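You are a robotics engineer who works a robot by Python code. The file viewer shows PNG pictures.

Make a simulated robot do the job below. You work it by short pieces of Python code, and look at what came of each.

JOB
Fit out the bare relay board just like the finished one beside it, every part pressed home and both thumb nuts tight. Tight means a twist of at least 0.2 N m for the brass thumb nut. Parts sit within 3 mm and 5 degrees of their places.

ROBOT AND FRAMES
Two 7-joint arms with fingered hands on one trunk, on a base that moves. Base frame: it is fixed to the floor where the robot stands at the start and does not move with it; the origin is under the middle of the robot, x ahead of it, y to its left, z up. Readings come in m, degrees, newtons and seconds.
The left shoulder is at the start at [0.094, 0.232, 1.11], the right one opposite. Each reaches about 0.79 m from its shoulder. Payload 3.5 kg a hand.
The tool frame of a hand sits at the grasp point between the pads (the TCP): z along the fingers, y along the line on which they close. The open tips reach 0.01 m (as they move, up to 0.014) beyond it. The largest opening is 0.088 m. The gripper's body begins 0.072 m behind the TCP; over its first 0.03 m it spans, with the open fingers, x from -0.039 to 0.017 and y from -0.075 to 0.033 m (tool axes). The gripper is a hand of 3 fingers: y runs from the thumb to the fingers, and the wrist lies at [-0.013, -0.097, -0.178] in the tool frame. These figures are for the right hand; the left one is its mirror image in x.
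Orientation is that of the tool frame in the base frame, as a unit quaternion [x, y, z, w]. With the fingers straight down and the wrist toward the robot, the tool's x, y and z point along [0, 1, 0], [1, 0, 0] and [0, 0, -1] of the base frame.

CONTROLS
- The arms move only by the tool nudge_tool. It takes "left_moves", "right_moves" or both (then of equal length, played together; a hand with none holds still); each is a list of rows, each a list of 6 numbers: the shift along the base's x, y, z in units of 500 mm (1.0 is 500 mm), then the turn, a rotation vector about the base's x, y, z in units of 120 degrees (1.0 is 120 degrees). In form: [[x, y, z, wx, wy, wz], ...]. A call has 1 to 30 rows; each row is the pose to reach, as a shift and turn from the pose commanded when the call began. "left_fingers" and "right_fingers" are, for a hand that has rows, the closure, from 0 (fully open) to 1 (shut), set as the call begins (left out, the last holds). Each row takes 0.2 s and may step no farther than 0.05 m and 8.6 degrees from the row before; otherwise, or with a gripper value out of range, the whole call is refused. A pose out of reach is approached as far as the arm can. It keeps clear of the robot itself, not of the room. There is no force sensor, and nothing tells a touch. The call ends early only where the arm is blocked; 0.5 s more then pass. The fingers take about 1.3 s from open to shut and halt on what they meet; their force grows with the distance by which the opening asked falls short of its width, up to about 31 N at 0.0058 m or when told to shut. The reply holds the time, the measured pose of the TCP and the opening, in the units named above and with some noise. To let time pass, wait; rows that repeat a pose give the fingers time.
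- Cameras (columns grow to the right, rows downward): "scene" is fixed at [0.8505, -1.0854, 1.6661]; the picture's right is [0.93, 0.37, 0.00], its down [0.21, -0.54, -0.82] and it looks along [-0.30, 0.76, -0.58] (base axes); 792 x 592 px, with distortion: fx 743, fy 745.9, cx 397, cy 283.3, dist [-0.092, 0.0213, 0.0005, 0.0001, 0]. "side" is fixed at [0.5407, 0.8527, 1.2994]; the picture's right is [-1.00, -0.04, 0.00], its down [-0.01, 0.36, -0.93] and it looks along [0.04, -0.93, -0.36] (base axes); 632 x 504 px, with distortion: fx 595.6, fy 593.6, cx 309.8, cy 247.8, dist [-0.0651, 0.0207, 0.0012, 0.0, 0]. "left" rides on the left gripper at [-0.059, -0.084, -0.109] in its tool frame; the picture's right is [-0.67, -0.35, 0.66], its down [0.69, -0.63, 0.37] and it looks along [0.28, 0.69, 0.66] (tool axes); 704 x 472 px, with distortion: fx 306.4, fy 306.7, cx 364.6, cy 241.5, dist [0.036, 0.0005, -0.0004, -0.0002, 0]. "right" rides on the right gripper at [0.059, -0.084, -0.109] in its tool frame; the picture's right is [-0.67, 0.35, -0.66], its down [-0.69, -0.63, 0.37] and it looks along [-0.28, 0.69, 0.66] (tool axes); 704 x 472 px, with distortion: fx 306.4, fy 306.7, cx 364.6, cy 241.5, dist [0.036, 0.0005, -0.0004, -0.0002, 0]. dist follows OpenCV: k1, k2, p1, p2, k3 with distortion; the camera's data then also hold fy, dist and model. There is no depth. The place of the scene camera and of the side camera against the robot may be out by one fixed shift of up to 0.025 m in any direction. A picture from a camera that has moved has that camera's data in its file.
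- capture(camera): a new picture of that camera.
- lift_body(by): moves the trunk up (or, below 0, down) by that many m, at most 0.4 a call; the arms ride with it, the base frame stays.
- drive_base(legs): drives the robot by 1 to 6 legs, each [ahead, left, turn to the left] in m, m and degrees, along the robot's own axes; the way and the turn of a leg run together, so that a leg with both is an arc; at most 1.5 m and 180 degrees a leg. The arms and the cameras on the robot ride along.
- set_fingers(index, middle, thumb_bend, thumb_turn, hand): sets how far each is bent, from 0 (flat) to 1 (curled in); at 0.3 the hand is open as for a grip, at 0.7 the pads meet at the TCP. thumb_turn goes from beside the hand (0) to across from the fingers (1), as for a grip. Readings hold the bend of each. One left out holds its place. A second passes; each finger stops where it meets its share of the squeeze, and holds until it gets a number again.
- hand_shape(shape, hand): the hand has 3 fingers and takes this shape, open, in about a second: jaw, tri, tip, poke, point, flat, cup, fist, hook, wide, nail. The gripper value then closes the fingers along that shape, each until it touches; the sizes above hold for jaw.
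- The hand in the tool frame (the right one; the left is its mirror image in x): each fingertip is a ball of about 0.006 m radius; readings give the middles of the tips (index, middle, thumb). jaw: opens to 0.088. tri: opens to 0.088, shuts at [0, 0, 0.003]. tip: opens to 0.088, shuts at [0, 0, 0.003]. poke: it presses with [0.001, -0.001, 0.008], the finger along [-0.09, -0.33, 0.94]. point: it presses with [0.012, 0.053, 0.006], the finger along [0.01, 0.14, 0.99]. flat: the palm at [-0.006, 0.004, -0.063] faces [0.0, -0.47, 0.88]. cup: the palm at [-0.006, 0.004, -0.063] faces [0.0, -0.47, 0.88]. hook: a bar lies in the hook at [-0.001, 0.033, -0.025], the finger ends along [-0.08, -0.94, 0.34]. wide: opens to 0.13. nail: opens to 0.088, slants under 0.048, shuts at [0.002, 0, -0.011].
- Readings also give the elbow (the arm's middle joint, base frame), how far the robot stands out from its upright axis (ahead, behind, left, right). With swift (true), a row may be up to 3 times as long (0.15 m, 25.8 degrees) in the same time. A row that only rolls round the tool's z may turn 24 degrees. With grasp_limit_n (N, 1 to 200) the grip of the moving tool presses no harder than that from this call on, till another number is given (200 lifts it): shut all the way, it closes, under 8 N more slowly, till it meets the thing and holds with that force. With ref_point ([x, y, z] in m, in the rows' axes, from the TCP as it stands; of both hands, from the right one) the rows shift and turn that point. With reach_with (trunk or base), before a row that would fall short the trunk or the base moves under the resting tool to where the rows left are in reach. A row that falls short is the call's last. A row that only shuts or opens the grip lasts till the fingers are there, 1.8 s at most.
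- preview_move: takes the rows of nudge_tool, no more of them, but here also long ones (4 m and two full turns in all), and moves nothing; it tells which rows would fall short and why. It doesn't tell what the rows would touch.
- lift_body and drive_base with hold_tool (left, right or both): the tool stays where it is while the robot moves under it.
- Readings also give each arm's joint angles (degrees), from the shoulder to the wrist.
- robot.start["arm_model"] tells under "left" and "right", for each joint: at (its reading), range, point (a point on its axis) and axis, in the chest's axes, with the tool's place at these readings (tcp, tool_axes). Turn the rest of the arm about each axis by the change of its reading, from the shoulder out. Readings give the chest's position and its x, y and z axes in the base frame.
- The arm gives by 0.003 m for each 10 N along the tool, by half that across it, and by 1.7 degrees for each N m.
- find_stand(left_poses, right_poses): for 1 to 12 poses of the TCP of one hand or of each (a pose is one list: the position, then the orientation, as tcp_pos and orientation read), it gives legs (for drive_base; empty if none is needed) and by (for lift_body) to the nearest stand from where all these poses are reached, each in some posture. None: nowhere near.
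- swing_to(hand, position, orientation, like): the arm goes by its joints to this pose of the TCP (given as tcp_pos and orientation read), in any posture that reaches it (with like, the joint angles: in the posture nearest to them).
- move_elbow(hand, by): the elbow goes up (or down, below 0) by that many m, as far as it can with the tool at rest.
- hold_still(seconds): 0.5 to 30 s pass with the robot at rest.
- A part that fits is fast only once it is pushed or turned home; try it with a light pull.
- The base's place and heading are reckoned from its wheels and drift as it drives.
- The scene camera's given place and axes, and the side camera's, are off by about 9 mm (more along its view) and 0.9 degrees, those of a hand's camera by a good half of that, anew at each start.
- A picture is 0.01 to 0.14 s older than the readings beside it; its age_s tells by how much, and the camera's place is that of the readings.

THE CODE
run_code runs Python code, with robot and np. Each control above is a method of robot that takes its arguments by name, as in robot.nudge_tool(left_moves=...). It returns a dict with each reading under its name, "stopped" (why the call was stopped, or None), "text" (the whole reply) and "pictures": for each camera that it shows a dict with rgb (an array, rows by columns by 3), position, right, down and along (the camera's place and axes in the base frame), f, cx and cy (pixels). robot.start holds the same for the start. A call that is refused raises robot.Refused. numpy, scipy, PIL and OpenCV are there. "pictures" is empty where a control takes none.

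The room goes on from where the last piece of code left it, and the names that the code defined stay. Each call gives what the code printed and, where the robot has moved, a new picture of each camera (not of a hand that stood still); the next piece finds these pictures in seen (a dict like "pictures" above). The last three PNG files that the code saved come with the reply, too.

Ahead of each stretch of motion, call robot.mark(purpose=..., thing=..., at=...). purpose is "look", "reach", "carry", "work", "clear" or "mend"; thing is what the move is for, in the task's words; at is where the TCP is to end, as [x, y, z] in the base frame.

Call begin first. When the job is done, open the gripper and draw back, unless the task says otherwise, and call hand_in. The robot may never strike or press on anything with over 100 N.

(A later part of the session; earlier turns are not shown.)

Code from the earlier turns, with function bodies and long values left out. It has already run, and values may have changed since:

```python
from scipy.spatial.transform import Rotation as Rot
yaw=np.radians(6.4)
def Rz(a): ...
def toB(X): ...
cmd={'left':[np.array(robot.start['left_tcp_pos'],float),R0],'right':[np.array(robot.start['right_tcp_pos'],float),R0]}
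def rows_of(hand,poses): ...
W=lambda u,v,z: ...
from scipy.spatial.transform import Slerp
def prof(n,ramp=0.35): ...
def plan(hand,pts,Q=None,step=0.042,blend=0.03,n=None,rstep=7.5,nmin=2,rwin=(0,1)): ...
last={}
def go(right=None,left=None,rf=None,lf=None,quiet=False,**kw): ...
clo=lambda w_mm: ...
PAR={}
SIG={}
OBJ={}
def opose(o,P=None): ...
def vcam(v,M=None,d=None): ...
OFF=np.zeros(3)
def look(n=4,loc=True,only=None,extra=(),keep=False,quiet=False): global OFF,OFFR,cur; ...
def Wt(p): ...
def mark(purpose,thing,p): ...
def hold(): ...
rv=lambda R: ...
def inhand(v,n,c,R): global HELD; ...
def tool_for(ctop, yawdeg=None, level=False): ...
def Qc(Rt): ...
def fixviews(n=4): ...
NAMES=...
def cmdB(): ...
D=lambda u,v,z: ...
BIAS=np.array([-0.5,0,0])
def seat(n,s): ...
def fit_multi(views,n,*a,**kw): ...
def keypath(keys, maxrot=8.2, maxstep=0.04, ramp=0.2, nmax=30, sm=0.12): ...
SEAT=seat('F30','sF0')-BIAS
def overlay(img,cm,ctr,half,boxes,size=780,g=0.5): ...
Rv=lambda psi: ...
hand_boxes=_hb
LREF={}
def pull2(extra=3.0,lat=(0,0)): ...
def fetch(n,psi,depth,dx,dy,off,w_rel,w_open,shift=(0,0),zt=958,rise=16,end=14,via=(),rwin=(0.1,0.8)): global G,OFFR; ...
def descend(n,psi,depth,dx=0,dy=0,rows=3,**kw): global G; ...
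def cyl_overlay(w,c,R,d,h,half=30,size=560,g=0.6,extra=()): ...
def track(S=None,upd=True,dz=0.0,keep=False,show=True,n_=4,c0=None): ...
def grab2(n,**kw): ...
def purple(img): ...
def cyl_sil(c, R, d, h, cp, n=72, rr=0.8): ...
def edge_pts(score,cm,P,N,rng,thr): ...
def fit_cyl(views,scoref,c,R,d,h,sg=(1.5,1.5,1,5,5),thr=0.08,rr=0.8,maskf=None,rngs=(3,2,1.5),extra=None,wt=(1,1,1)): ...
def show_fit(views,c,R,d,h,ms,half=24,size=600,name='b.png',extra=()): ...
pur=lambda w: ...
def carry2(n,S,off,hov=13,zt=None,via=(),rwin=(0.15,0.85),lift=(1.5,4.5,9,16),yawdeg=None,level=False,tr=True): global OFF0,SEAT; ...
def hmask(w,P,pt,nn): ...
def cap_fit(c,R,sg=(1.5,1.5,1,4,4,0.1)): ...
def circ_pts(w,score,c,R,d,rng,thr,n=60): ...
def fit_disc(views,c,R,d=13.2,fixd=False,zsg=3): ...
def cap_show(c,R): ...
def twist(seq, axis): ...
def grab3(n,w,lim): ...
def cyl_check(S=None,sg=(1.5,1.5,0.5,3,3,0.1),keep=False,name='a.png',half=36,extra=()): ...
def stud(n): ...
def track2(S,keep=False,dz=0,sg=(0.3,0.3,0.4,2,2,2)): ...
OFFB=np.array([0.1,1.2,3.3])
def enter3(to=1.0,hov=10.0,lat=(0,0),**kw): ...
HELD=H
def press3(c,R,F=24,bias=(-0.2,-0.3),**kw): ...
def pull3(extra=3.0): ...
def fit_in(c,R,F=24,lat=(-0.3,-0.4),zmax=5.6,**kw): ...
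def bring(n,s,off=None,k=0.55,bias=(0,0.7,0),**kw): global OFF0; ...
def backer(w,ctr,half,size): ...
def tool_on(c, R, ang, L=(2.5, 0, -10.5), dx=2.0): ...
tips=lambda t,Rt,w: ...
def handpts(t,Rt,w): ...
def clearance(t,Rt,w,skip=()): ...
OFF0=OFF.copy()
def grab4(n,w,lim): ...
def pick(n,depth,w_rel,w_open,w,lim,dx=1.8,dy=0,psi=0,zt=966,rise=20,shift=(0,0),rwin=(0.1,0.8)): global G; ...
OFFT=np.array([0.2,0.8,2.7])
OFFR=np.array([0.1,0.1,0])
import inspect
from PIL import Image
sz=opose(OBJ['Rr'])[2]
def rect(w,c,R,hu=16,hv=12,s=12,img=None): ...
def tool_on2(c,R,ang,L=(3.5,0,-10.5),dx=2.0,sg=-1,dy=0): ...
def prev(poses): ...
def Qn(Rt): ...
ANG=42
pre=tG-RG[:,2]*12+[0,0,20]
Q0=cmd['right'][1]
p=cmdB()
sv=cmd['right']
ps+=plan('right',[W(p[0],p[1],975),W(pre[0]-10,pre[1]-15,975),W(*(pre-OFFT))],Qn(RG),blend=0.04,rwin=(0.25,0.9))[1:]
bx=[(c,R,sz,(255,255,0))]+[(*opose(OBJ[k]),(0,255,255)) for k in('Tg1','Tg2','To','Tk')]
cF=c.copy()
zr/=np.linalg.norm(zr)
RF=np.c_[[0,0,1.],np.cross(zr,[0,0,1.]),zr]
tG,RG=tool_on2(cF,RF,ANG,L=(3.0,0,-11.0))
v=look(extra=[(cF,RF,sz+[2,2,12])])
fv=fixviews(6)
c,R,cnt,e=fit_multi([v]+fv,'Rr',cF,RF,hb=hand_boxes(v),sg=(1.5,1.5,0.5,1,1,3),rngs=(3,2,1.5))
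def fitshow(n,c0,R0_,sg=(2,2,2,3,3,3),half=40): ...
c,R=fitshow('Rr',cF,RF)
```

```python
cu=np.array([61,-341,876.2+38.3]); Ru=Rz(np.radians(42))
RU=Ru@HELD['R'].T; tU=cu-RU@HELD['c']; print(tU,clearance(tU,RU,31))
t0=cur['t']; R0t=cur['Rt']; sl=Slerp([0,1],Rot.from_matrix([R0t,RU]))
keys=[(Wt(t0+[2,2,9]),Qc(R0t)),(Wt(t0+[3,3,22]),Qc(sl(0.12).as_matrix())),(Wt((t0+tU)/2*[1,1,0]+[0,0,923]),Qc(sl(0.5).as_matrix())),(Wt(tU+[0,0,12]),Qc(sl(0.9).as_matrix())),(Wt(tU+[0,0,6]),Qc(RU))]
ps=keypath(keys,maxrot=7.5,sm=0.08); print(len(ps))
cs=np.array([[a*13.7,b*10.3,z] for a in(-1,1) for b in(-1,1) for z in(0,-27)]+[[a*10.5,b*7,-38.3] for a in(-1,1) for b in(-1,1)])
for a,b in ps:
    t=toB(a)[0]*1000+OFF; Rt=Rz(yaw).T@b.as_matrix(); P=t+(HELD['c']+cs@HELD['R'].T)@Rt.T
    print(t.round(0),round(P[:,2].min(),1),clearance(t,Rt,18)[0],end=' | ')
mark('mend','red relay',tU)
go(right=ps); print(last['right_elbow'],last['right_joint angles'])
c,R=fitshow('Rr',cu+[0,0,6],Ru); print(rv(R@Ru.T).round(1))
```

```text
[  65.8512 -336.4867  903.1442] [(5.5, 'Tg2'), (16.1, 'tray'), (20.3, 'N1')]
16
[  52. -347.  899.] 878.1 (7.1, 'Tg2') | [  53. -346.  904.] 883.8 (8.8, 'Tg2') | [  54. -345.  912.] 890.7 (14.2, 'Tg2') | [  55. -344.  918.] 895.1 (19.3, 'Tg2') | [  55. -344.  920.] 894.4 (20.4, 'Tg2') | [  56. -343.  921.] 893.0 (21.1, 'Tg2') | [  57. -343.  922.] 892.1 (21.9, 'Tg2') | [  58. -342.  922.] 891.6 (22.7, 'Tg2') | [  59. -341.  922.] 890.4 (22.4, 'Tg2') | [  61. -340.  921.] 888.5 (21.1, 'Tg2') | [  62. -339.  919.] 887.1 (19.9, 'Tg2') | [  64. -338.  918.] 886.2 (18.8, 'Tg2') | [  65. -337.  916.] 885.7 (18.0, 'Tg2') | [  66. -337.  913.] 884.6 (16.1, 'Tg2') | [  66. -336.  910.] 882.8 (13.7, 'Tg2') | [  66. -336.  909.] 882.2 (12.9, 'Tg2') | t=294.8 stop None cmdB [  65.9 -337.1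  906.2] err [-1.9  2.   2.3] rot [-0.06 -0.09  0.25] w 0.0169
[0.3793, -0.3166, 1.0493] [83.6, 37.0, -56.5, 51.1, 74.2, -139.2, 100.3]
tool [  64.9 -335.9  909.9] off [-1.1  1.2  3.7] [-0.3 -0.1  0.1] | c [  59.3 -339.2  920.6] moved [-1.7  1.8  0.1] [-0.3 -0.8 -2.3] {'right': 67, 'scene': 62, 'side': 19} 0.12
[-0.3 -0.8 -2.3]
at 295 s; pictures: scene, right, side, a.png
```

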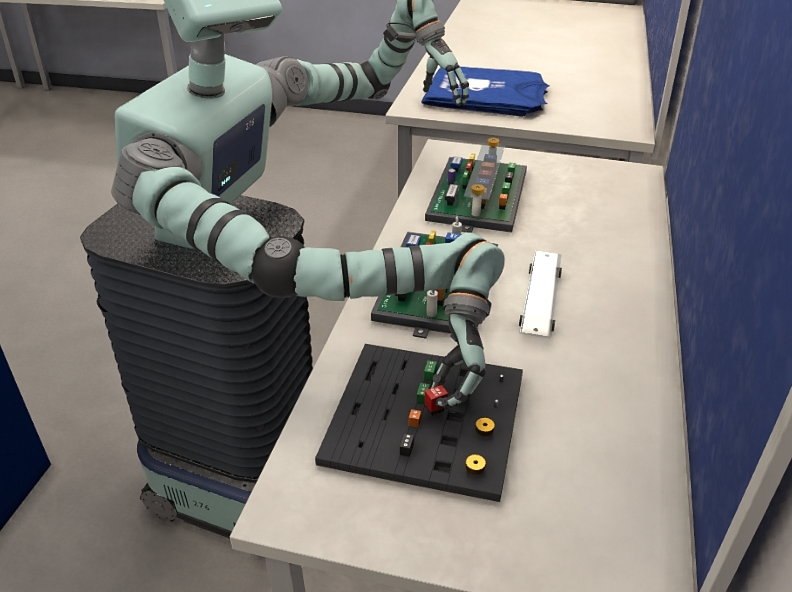

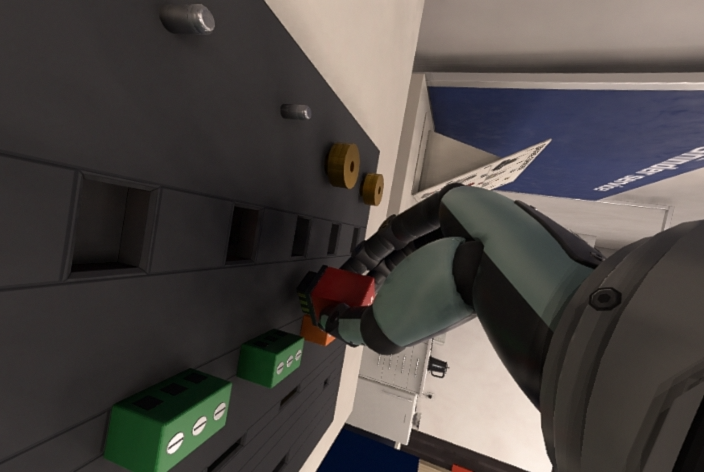

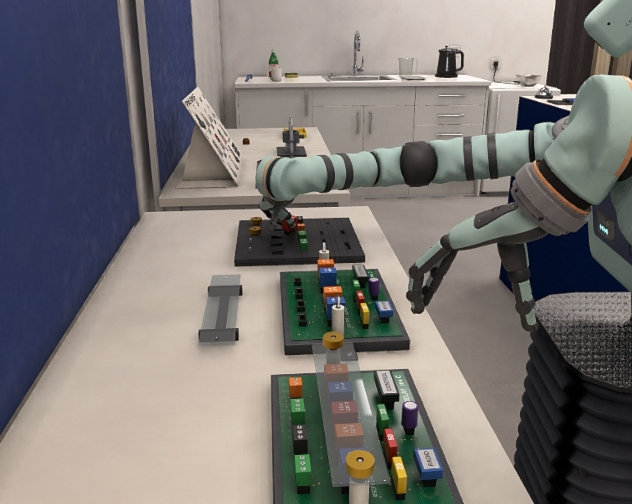

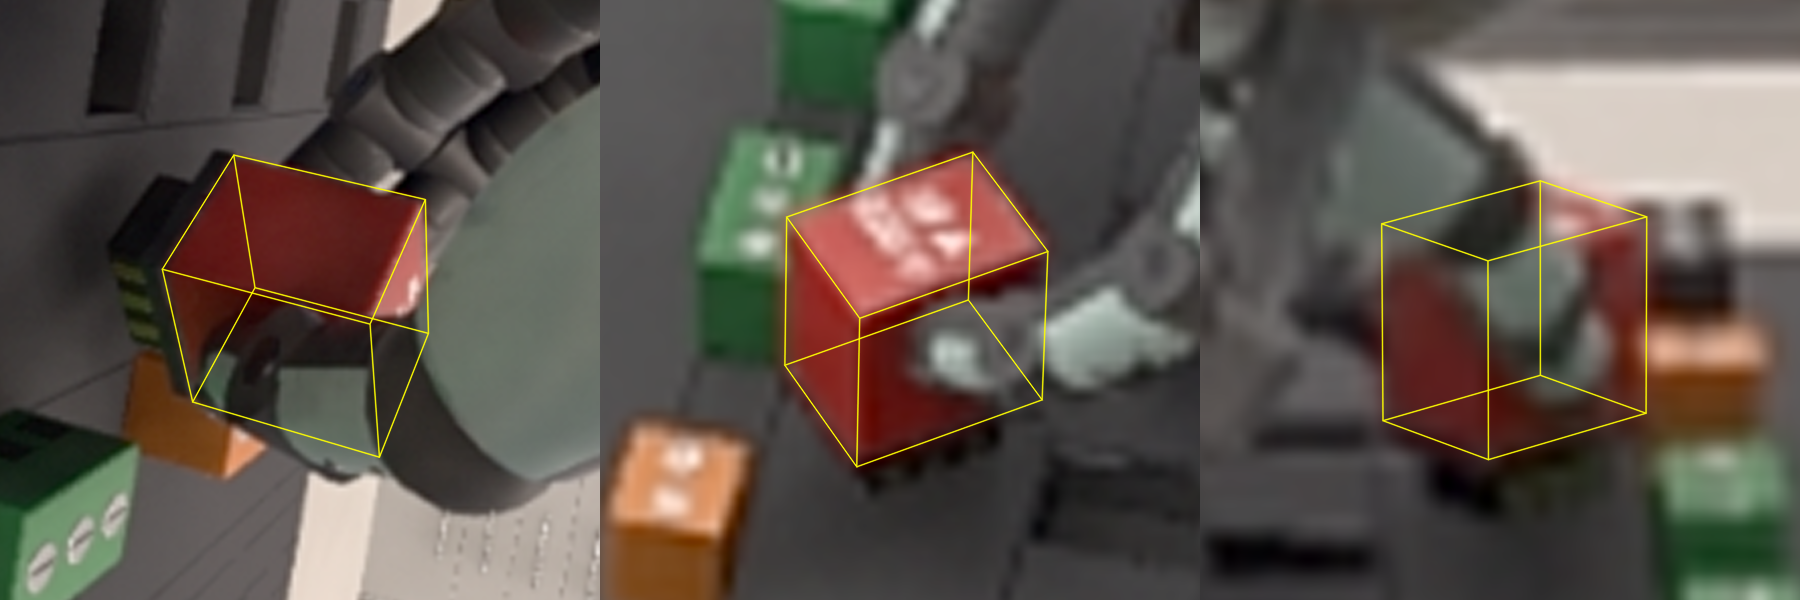

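```python
mark('mend','red relay',cur['t']-[0,0,6.3])
go(right=[(cmd['right'][0]+D(1.5*f,-1*f,-6.5*f),cmd['right'][1]) for f in prof(3,0.25)])
c,R=fitshow('Rr',c+[1.5,-1,-6.2],R)
assert abs(c[2]-914.5)<1.0
go(right=hold(),rf=clo(31))
c,R=fitshow('Rr',c,R); print(rv(R).round(1))
```

```text
t=295.8 stop None cmdB [  67.4 -338.1  899.7] err [-0.2  1.4  2.3] rot [ 0.   -0.07  0.11] w 0.0169
tool [  67.2 -337.2  903.3] off [-0.3  0.9  3.6] [-0.4 -0.1  0.1] | c [  61.5 -340.   913.9] moved [ 0.7  0.2 -0.5] [-0.6 -0.1  1.2] {'right': 67, 'scene': 65, 'side': 18} 0.08
t=296.9 stop None cmdB [  67.4 -338.1  899.7] err [-1.1  2.1  1.3] rot [ 0.   -0.07  0.11] w 0.0296
tool [  67.  -337.2  902.6] off [-0.5  1.   2.9] [-0.3 -0.1  0.1] | c [  61.4 -340.3  913.8] moved [-0.1 -0.3 -0.1] [0.9 0.6 1.1] {'right': 85, 'scene': 67, 'side': 12} 0.07
[-0.  -0.2 42. ]
at 297 s; pictures: scene, right, side, a.png
```

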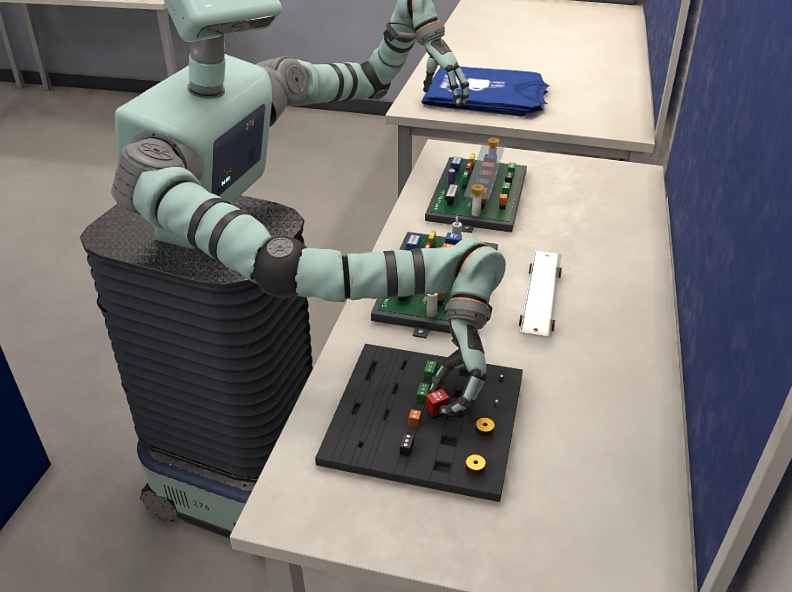

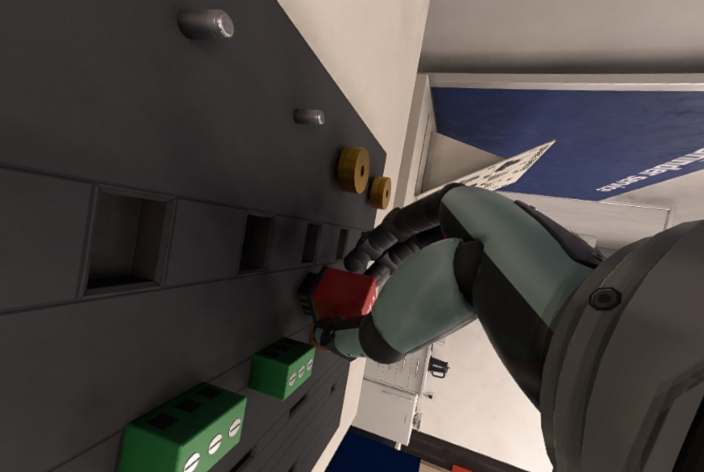

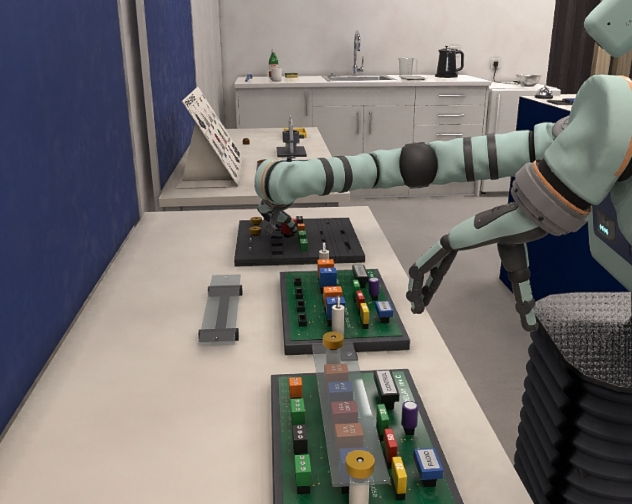

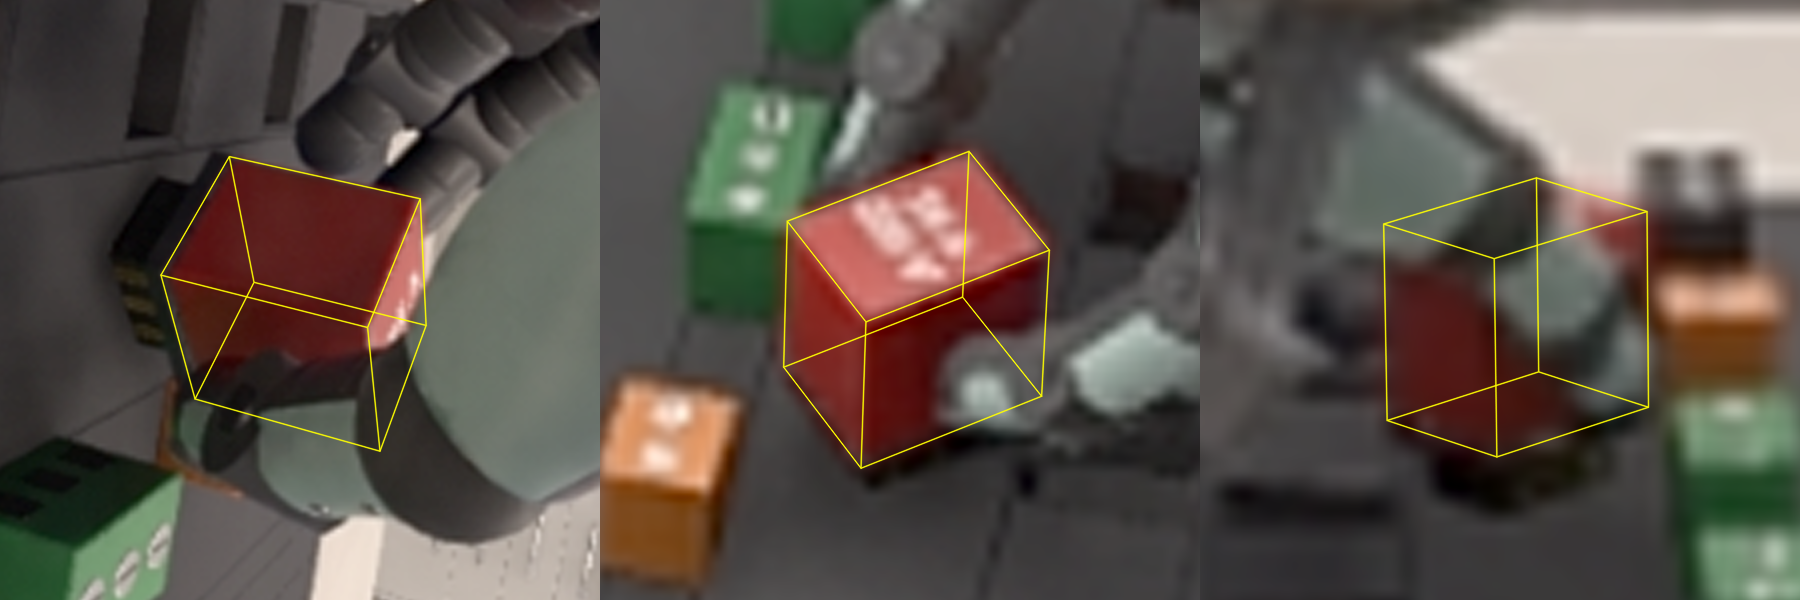

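```python
cS=c.copy(); RS=Rz(np.radians(42.0))
for k,x in zip(('u','v','z','yaw'),(*cS,42.0)): PAR['tmp.'+k]=float(x); SIG['tmp.'+k]=0
OBJ['tmp']=dict(OBJ['Rr'],u='tmp.u',v='tmp.v',zt='tmp.z',yaw='tmp.yaw')
Rg=Rv(42.0); G=cS+Rg@np.array([1.8,0,9.5-3.0]); t0=cur['t']; R0t=cur['Rt']; sl=Slerp([0,1],Rot.from_matrix([R0t,Rg]))
keys=[(Wt(t0+[0,0,12]),Qc(R0t)),(Wt(np.r_[t0[:2],925]),Qc(sl(0.1).as_matrix())),(Wt(np.r_[G[:2],929]),Qc(sl(0.55).as_matrix())),(Wt(np.r_[G[:2],925]),Qc(sl(0.95).as_matrix())),(Wt(np.r_[G[:2],916]),Qc(Rg))]
ps=keypath(keys,maxrot=8.0,sm=0.08); print(len(ps))
print([clearance(toB(a)[0]*1000+OFF,Rz(yaw).T@b.as_matrix(),38)[0] for a,b in ps], clearance(G,Rg,38))
del OBJ['tmp']
print(prev(ps)[:100])
```

```text
17
[(6.1, 'Tg2'), (7.3, 'tmp'), (8.0, 'tmp'), (9.6, 'tmp'), (8.0, 'tmp'), (6.3, 'tmp'), (4.8, 'tmp'), (3.9, 'tmp'), (3.8, 'tmp'), (4.6, 'tmp'), (5.6, 'tmp'), (6.3, 'tmp'), (5.9, 'tmp'), (6.3, 'tmp'), (6.0, 'tmp'), (5.2, 'tmp'), (5.3, 'tmp')] [(5.3, 'To'), (5.3, 'tmp'), (22.1, 'tray')]
every row is in reach
right fingertips at the last pose, as now bent (base frame): [[0.655, -0.337,
at 297 s; pictures: scene, side
```

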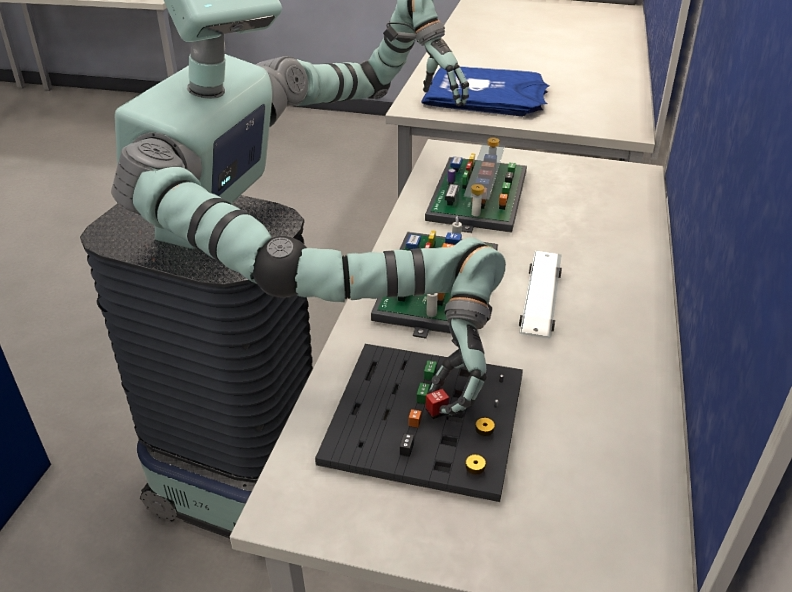

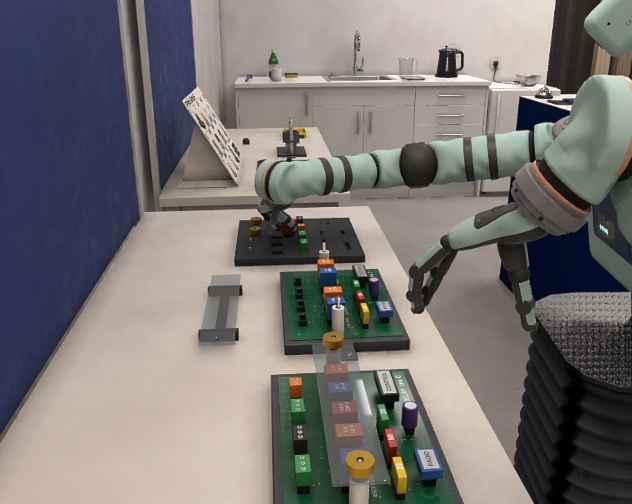

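```python
keys=[(Wt(t0+[0,0,12]),Qc(R0t)),(Wt(np.r_[t0[:2],928]),Qc(sl(0.08).as_matrix())),(Wt(np.r_[G[:2],933]),Qc(sl(0.55).as_matrix())),(Wt(np.r_[G[:2],929]),Qc(sl(0.96).as_matrix())),(Wt(np.r_[G[:2],917]),Qc(Rg))]
ps=keypath(keys,maxrot=8.0,sm=0.08); print(len(ps))
mark('mend','red relay',G)
go(right=ps,rf=clo(40)); print(last['right_joint angles'])
c,R=fitshow('Rr',cS,RS,sg=(1,1,0.5,1,1,2)); print(rv(R).round(1))
```

```text
17
t=301.2 stop None cmdB [  60.7 -339.9  914.1] err [-0.8  2.5  2.4] rot [-0.19 -0.01 -0.21] w 0.0397
[64.5, 57.9, -23.5, 61.2, 115.3, -93.2, -13.7]
tool [  60.9 -337.6  917. ] off [0.2 2.3 3. ] [-0.2 -0.  -0.2] | c [  61.7 -340.2  913.7] moved [ 0.3  0.1 -0.1] [-0.   0.5 -0.9] {'right': 177, 'scene': 70, 'side': 35} 0.14
[ 0.2  0.5 41.1]
at 301 s; pictures: scene, right, side, a.png
```

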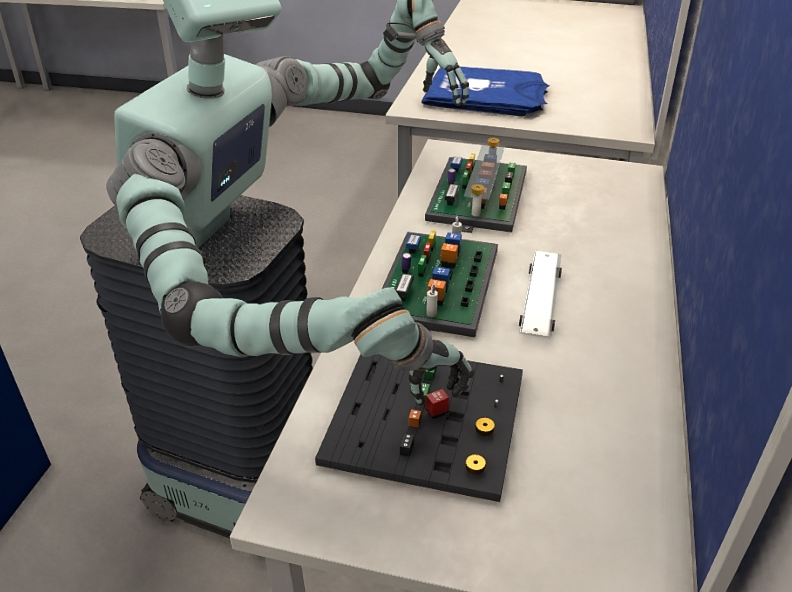

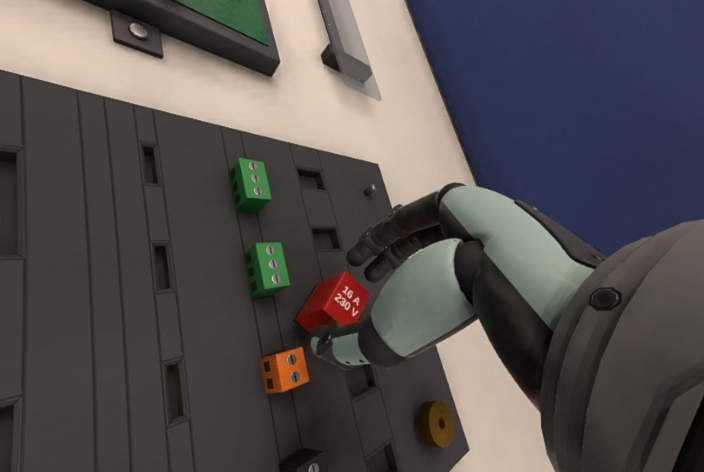

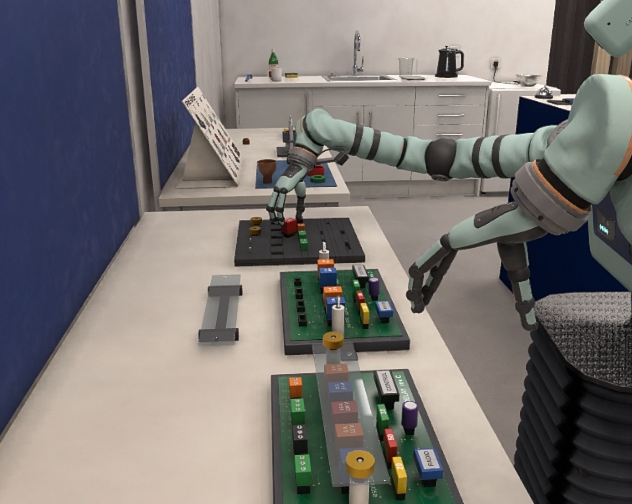

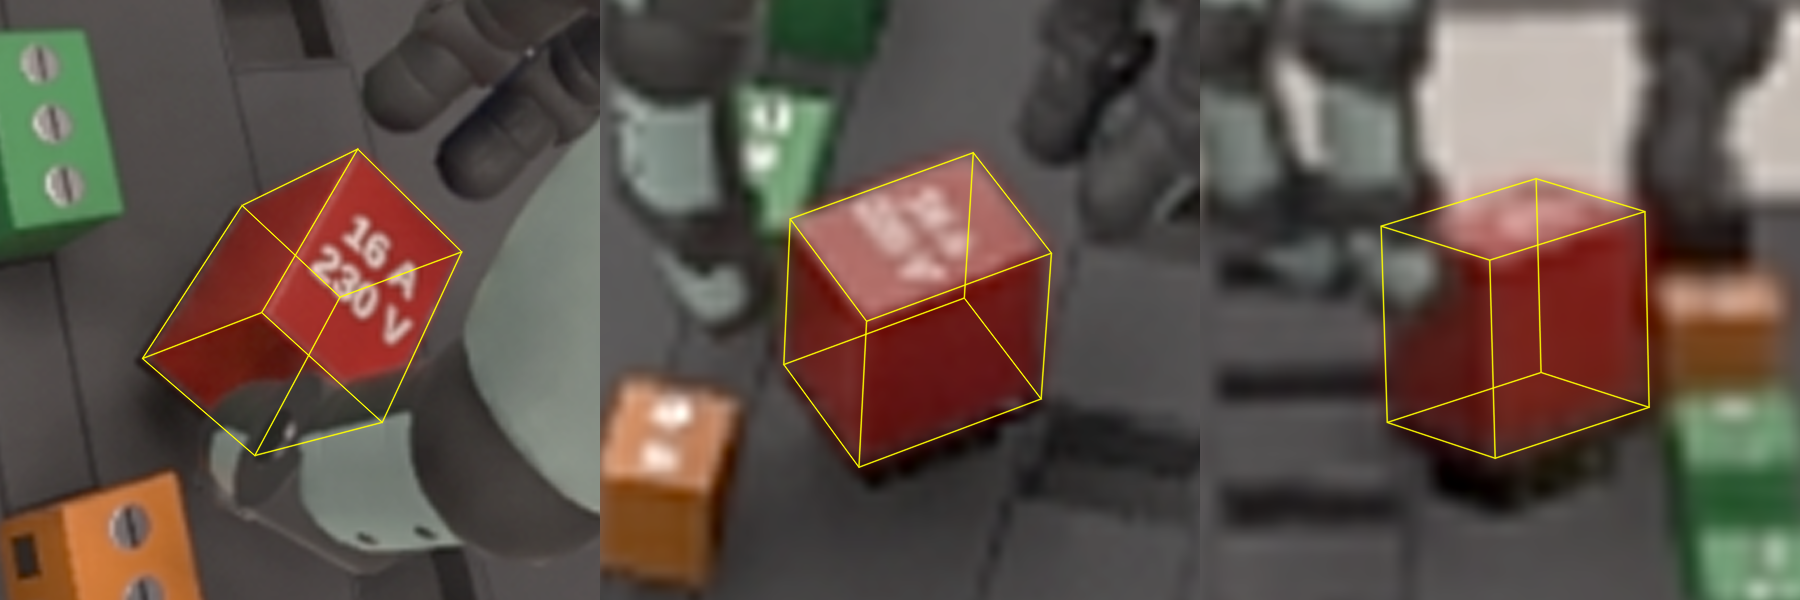

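```python
cS=c.copy(); RS=Rz(np.radians(41.4)); Rg=Rv(41.4); DEP=10.5
G=cS+Rg@np.array([2.0,0,DEP-3.0])
S=seat('Rr','sR2'); print('seat',S,clearance(S+Rv(0)@[2,0,DEP-3],Rv(0),25),clearance(S+Rv(0)@[2,0,DEP-3],Rv(0),36))
LREF['Rr']=(cur,cS.copy(),RS.copy())
p=cmdB(); g=G-OFF; fr=prof(3,0.25)
go(right=[(W(*np.r_[p[:2]+(g-p)[:2]*min(1,0.4+f*1.2),p[2]+(g-p)[2]*f]),Qc(Rg)) for f in fr],quiet=True)
v=look(extra=[(cS,RS,sz+[2,2,12])]); print('miss',(v['t']-G).round(1)); assert np.abs(v['t']-G).max()<1.3
LREF['Rr']=(v,cS.copy(),RS.copy()); inhand(v,'Rr',cS,RS)
go(right=hold(),rf=clo(22.5),grasp_limit_n=17); print(np.round(np.array(last['right_fingertips'])*1000,1).tolist())
c,R=track(cS,c0=(cS,RS)); print(HELD['c'].round(1))
mark('mend','red relay',S+[0,2,-7.5])
p,Q=cmd['right']; go(right=[(p+D(0,0,z),Q) for z in(2,7,14,22)])
c,R=track(cS); print(HELD['c'].round(1),np.round(np.array(last['right_fingertips'])*1000,1).tolist())
```

```text
seat [  5.1741  -3.4436 919.5945] [(11.3, 'F30@'), (14.0, 'sR2'), (15.9, 'Ro2@')] [(6.3, 'F30@'), (16.0, 'sR2'), (17.7, 'Ro2@')]
look (453, 0.19) tool [  61.1 -338.8  906.1] vis-nom [1.3 0.3 1.5] off [0.9 2.2 2.8] [ 0.03 -0.03  0.08] tcp-reading [-0.8 -0.2 -1.2]
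miss [ 0.7 -0.2 -0.1]
t=303.4 stop None cmdB [  60.2 -341.   903.3] err [-0.1  1.8  1.6] rot [-0.02  0.02  0.04] w 0.024
[[5.2, 18.5, 3.5], [-9.2, 18.6, 3.6], [-0.1, -17.2, 1.9]]
  tool [  61.  -338.9  906. ] off [0.8 2.1 2.8] [-0.  0.  0.] | print [ 0.7 -0.4] 0.97 rot [-0.  -0.  41.4] | to seat [0.8 0.2 0. ]
[-1.8  0.4 -7.7]
t=304.7 stop None cmdB [  60.2 -341.   925.3] err [-1.1  2.   2.6] rot [-0.02  0.02  0.04] w 0.0235
  tool [  61.2 -338.8  927.9] off [1.  2.2 2.6] [ 0. -0.  0.] | print [-1.2  0.2] 0.98 rot [ 0.  -0.  41.4] | to seat [-0.1 -0.4 21.9]
[-1.6 -0.8 -7.7] [[5.4, 17.1, 2.7], [-9.0, 18.0, 2.8], [0.4, -17.8, 1.9]]
at 305 s; pictures: scene, right, side, a.png
```

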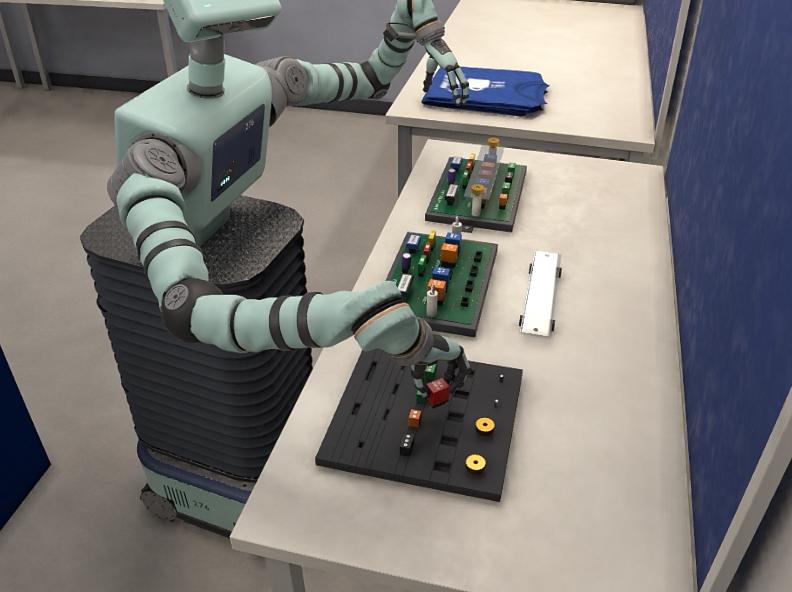

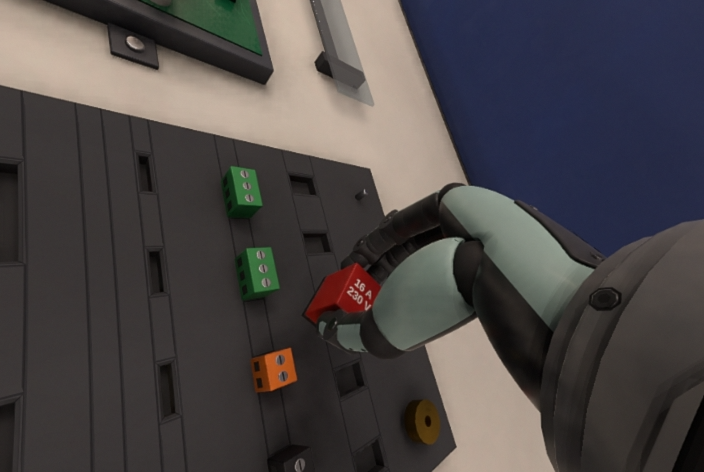

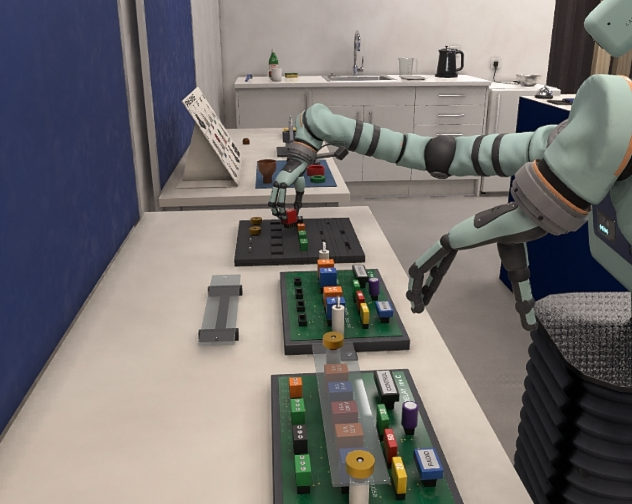

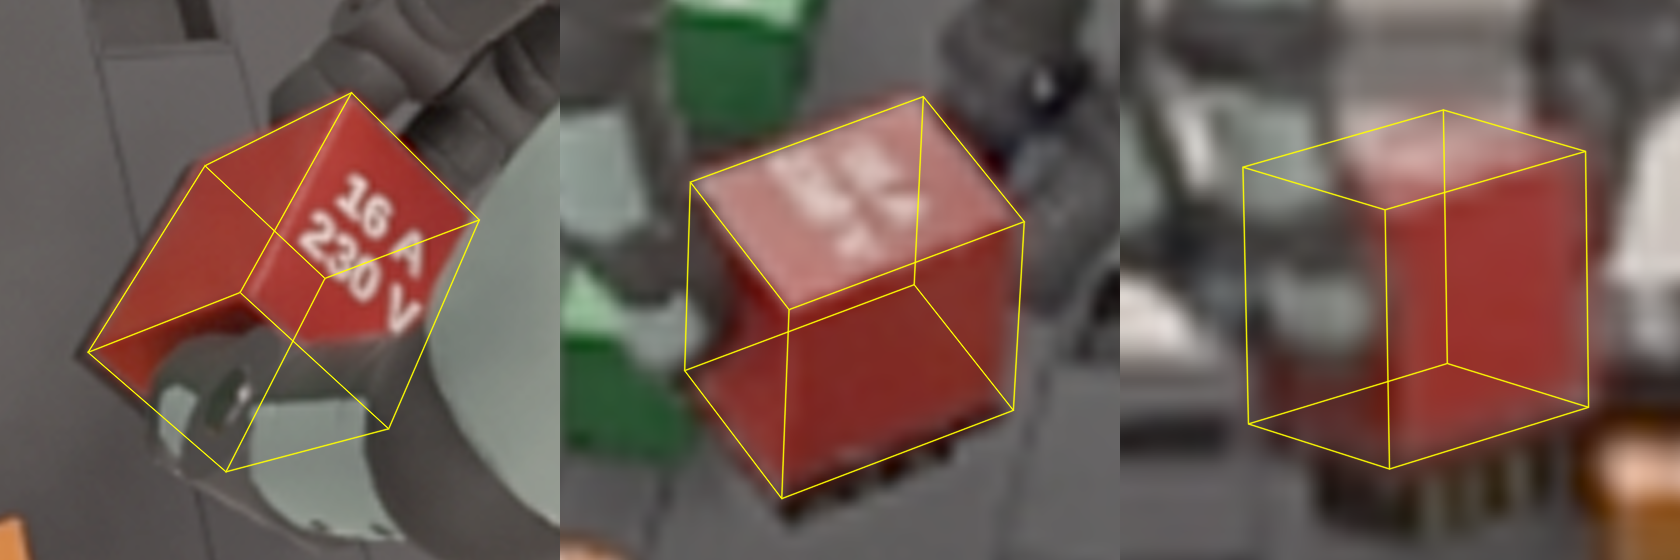

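```python
def bring3(n,s,off=None,k=0.55,bias=(0,0.7,0),hov=13,zt=None,via=(),rwin=(0.1,0.85),step=0.031,purpose='carry'):
    global OFF0,SEAT
    assert HELD['q']>0.8
    off=OFFB if off is None else off
    S=SEAT=seat(n,s)-BIAS*0.5; t,Rt=tool_for(S+[0,0,hov]); mark(purpose,NAMES[n],tool_for(S)[0]); p=cmdB(); g=t-off
    zt=(947+PAR[OBJ[n]['h']]+11+HELD['c'][2]) if zt is None else zt
    ps=plan('right',[W(p[0],p[1],zt)]+[W(*x) for x in via]+[W(g[0],g[1],zt),W(*g)],Qc(Rt),blend=0.035,rwin=rwin,step=step); print('  rows',len(ps))
    go(right=ps,quiet=True)
    H=HELD['R'].copy(); c,R=track2(S,keep=True); OFF0=OFF.copy()
    Rp=cur['Rt']@H; R=Rot.from_rotvec(np.radians(rv(Rp)+k*(rv(R)+bias-rv(Rp)))).as_matrix(); q=HELD['q']; inhand(cur,n,c,R); HELD['q']=q; print('   used rot',np.round(rv(R),1),'w',last['right_grip_width'],np.round(np.array(last['right_fingertips'])*1000,1).tolist())
    return c,R
c,R=bring3('Rr','sR2',k=0.8,purpose='mend')
```

```text
rows 19
  tool [  5.2  -2.  924.8] off [-0.9  1.1  3.2] [0.2 0.1 0.1] | print [-1.5  0.7] 0.9 rot [-0.   0.2  0.3] 
   edges [ 1.5 -0.9 -2.5] rot [ 3.  -0.1  2.7] {'right': 100, 'scene': 36, 'side': 38} 0.14 | to seat [-1.  -0.4 10.4] tip [-0.99  1.65]
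   used rot [2.4 0.5 2.2] w 0.0233 [[5.4, 17.1, 2.7], [-10.1, 17.8, 2.7], [-0.3, -19.3, 3.2]]
at 310 s; pictures: scene, right, side, a.png
```

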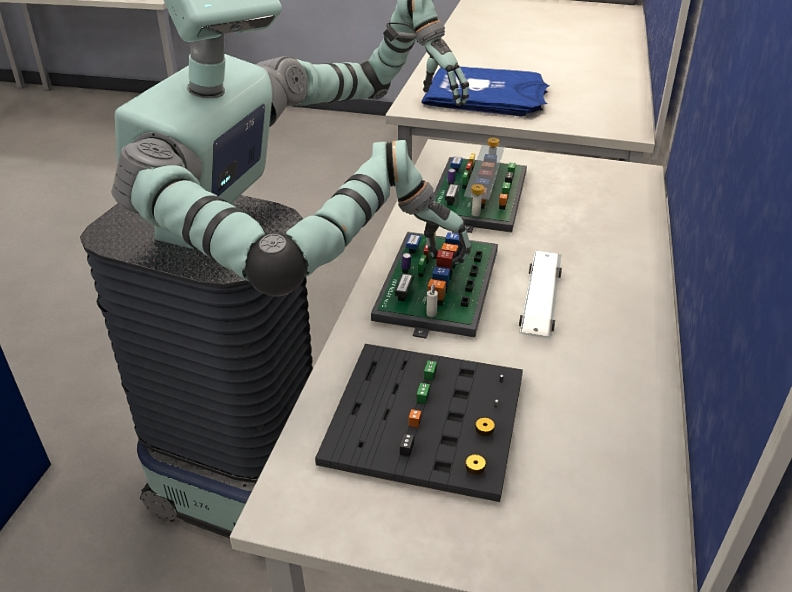

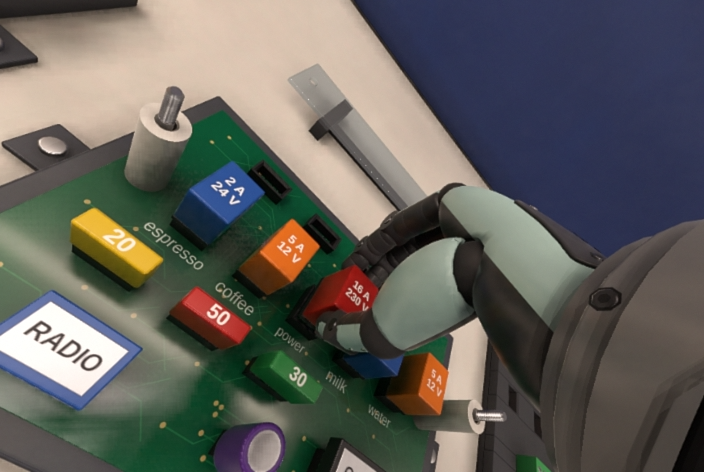

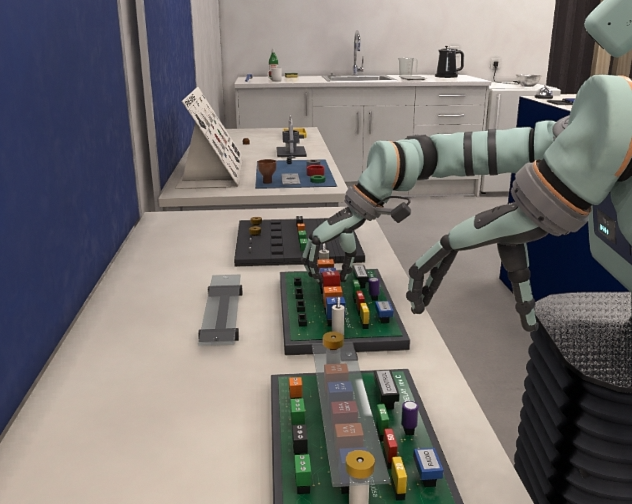

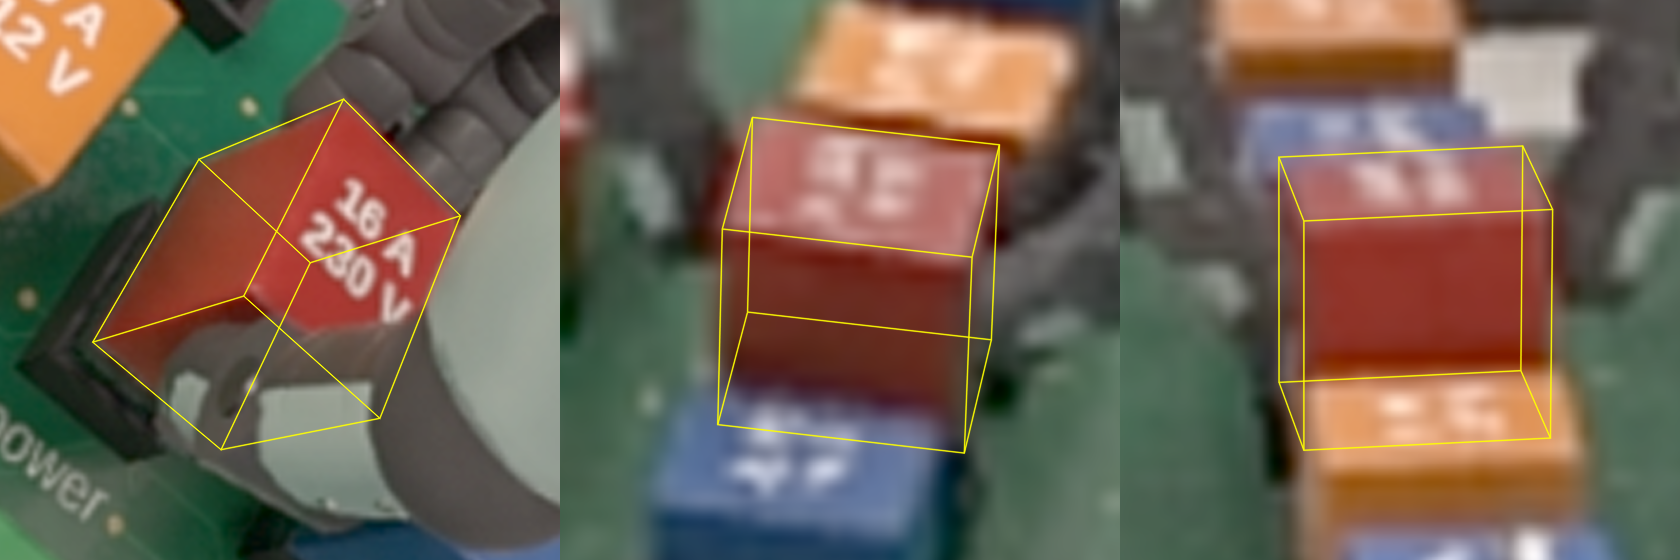

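```python
c,R=enter3(to=0.6,hov=11.3,lat=(-0.3,-0.4))
if c[2]-SEAT[2]>5.6 or np.abs(rv(R)).max()>3: print('CAUGHT?')
else:
    c,R=press3(c,R,24,grasp_limit_n=25)
    if c[2]-SEAT[2]>0.9: print('NOT HOME?')
    else: c,R=pull3()
print(HELD['c'].round(1),last['right_grip_width'])
```

```text
tool [  6.8  -1.3 917.2] off [-0.2  2.   5.5] [0.  0.1 0.1] | print [ 1.8 -0.9] 0.97 rot [-0.1 -0.   0.1] 
   edges [-1.6  1.3  1.4] rot [-1.6 -0.9  1. ] {'right': 87, 'scene': 36, 'side': 37} 0.13 | to seat [0.6 1.  4.9] tip [ 1.25 -0.13]
  push ~8 N
  tool [  5.9  -2.2 908.8] off [-0.3  2.1  7.9] [-0.  -0.1  0.1] | print [ 2.6 -1.9] 0.95 rot [-1.7 -1.1  1.1] 
   edges [-2.8  2.2  2.5] rot [-0.6 -1.7  2. ] {'right': 83, 'scene': 28, 'side': 37} 0.14 | to seat [-0.4  0.4 -0.1] tip [0.76 0.01]
  lat [-0.7 -1.1] push ~16 N
  tool [  6.3  -2.5 910.4] off [-0.2  1.2  1.9] [-0.   0.2  0.1] | print [ 0.4 -0.4] 0.96 rot [-0.6 -1.4  2. ] 
   edges [-0.8  0.7  0.2] rot [-0.5 -1.9  1.8] {'right': 81, 'scene': 34, 'side': 37} 0.12 | to seat [-0.4  0.4 -0.1] tip [0.97 0.07]
  pull ~4 N, part rose -0.0
[-1.  -1.2 -9.1] 0.0223
at 314 s; pictures: scene, right, side, a.png
```

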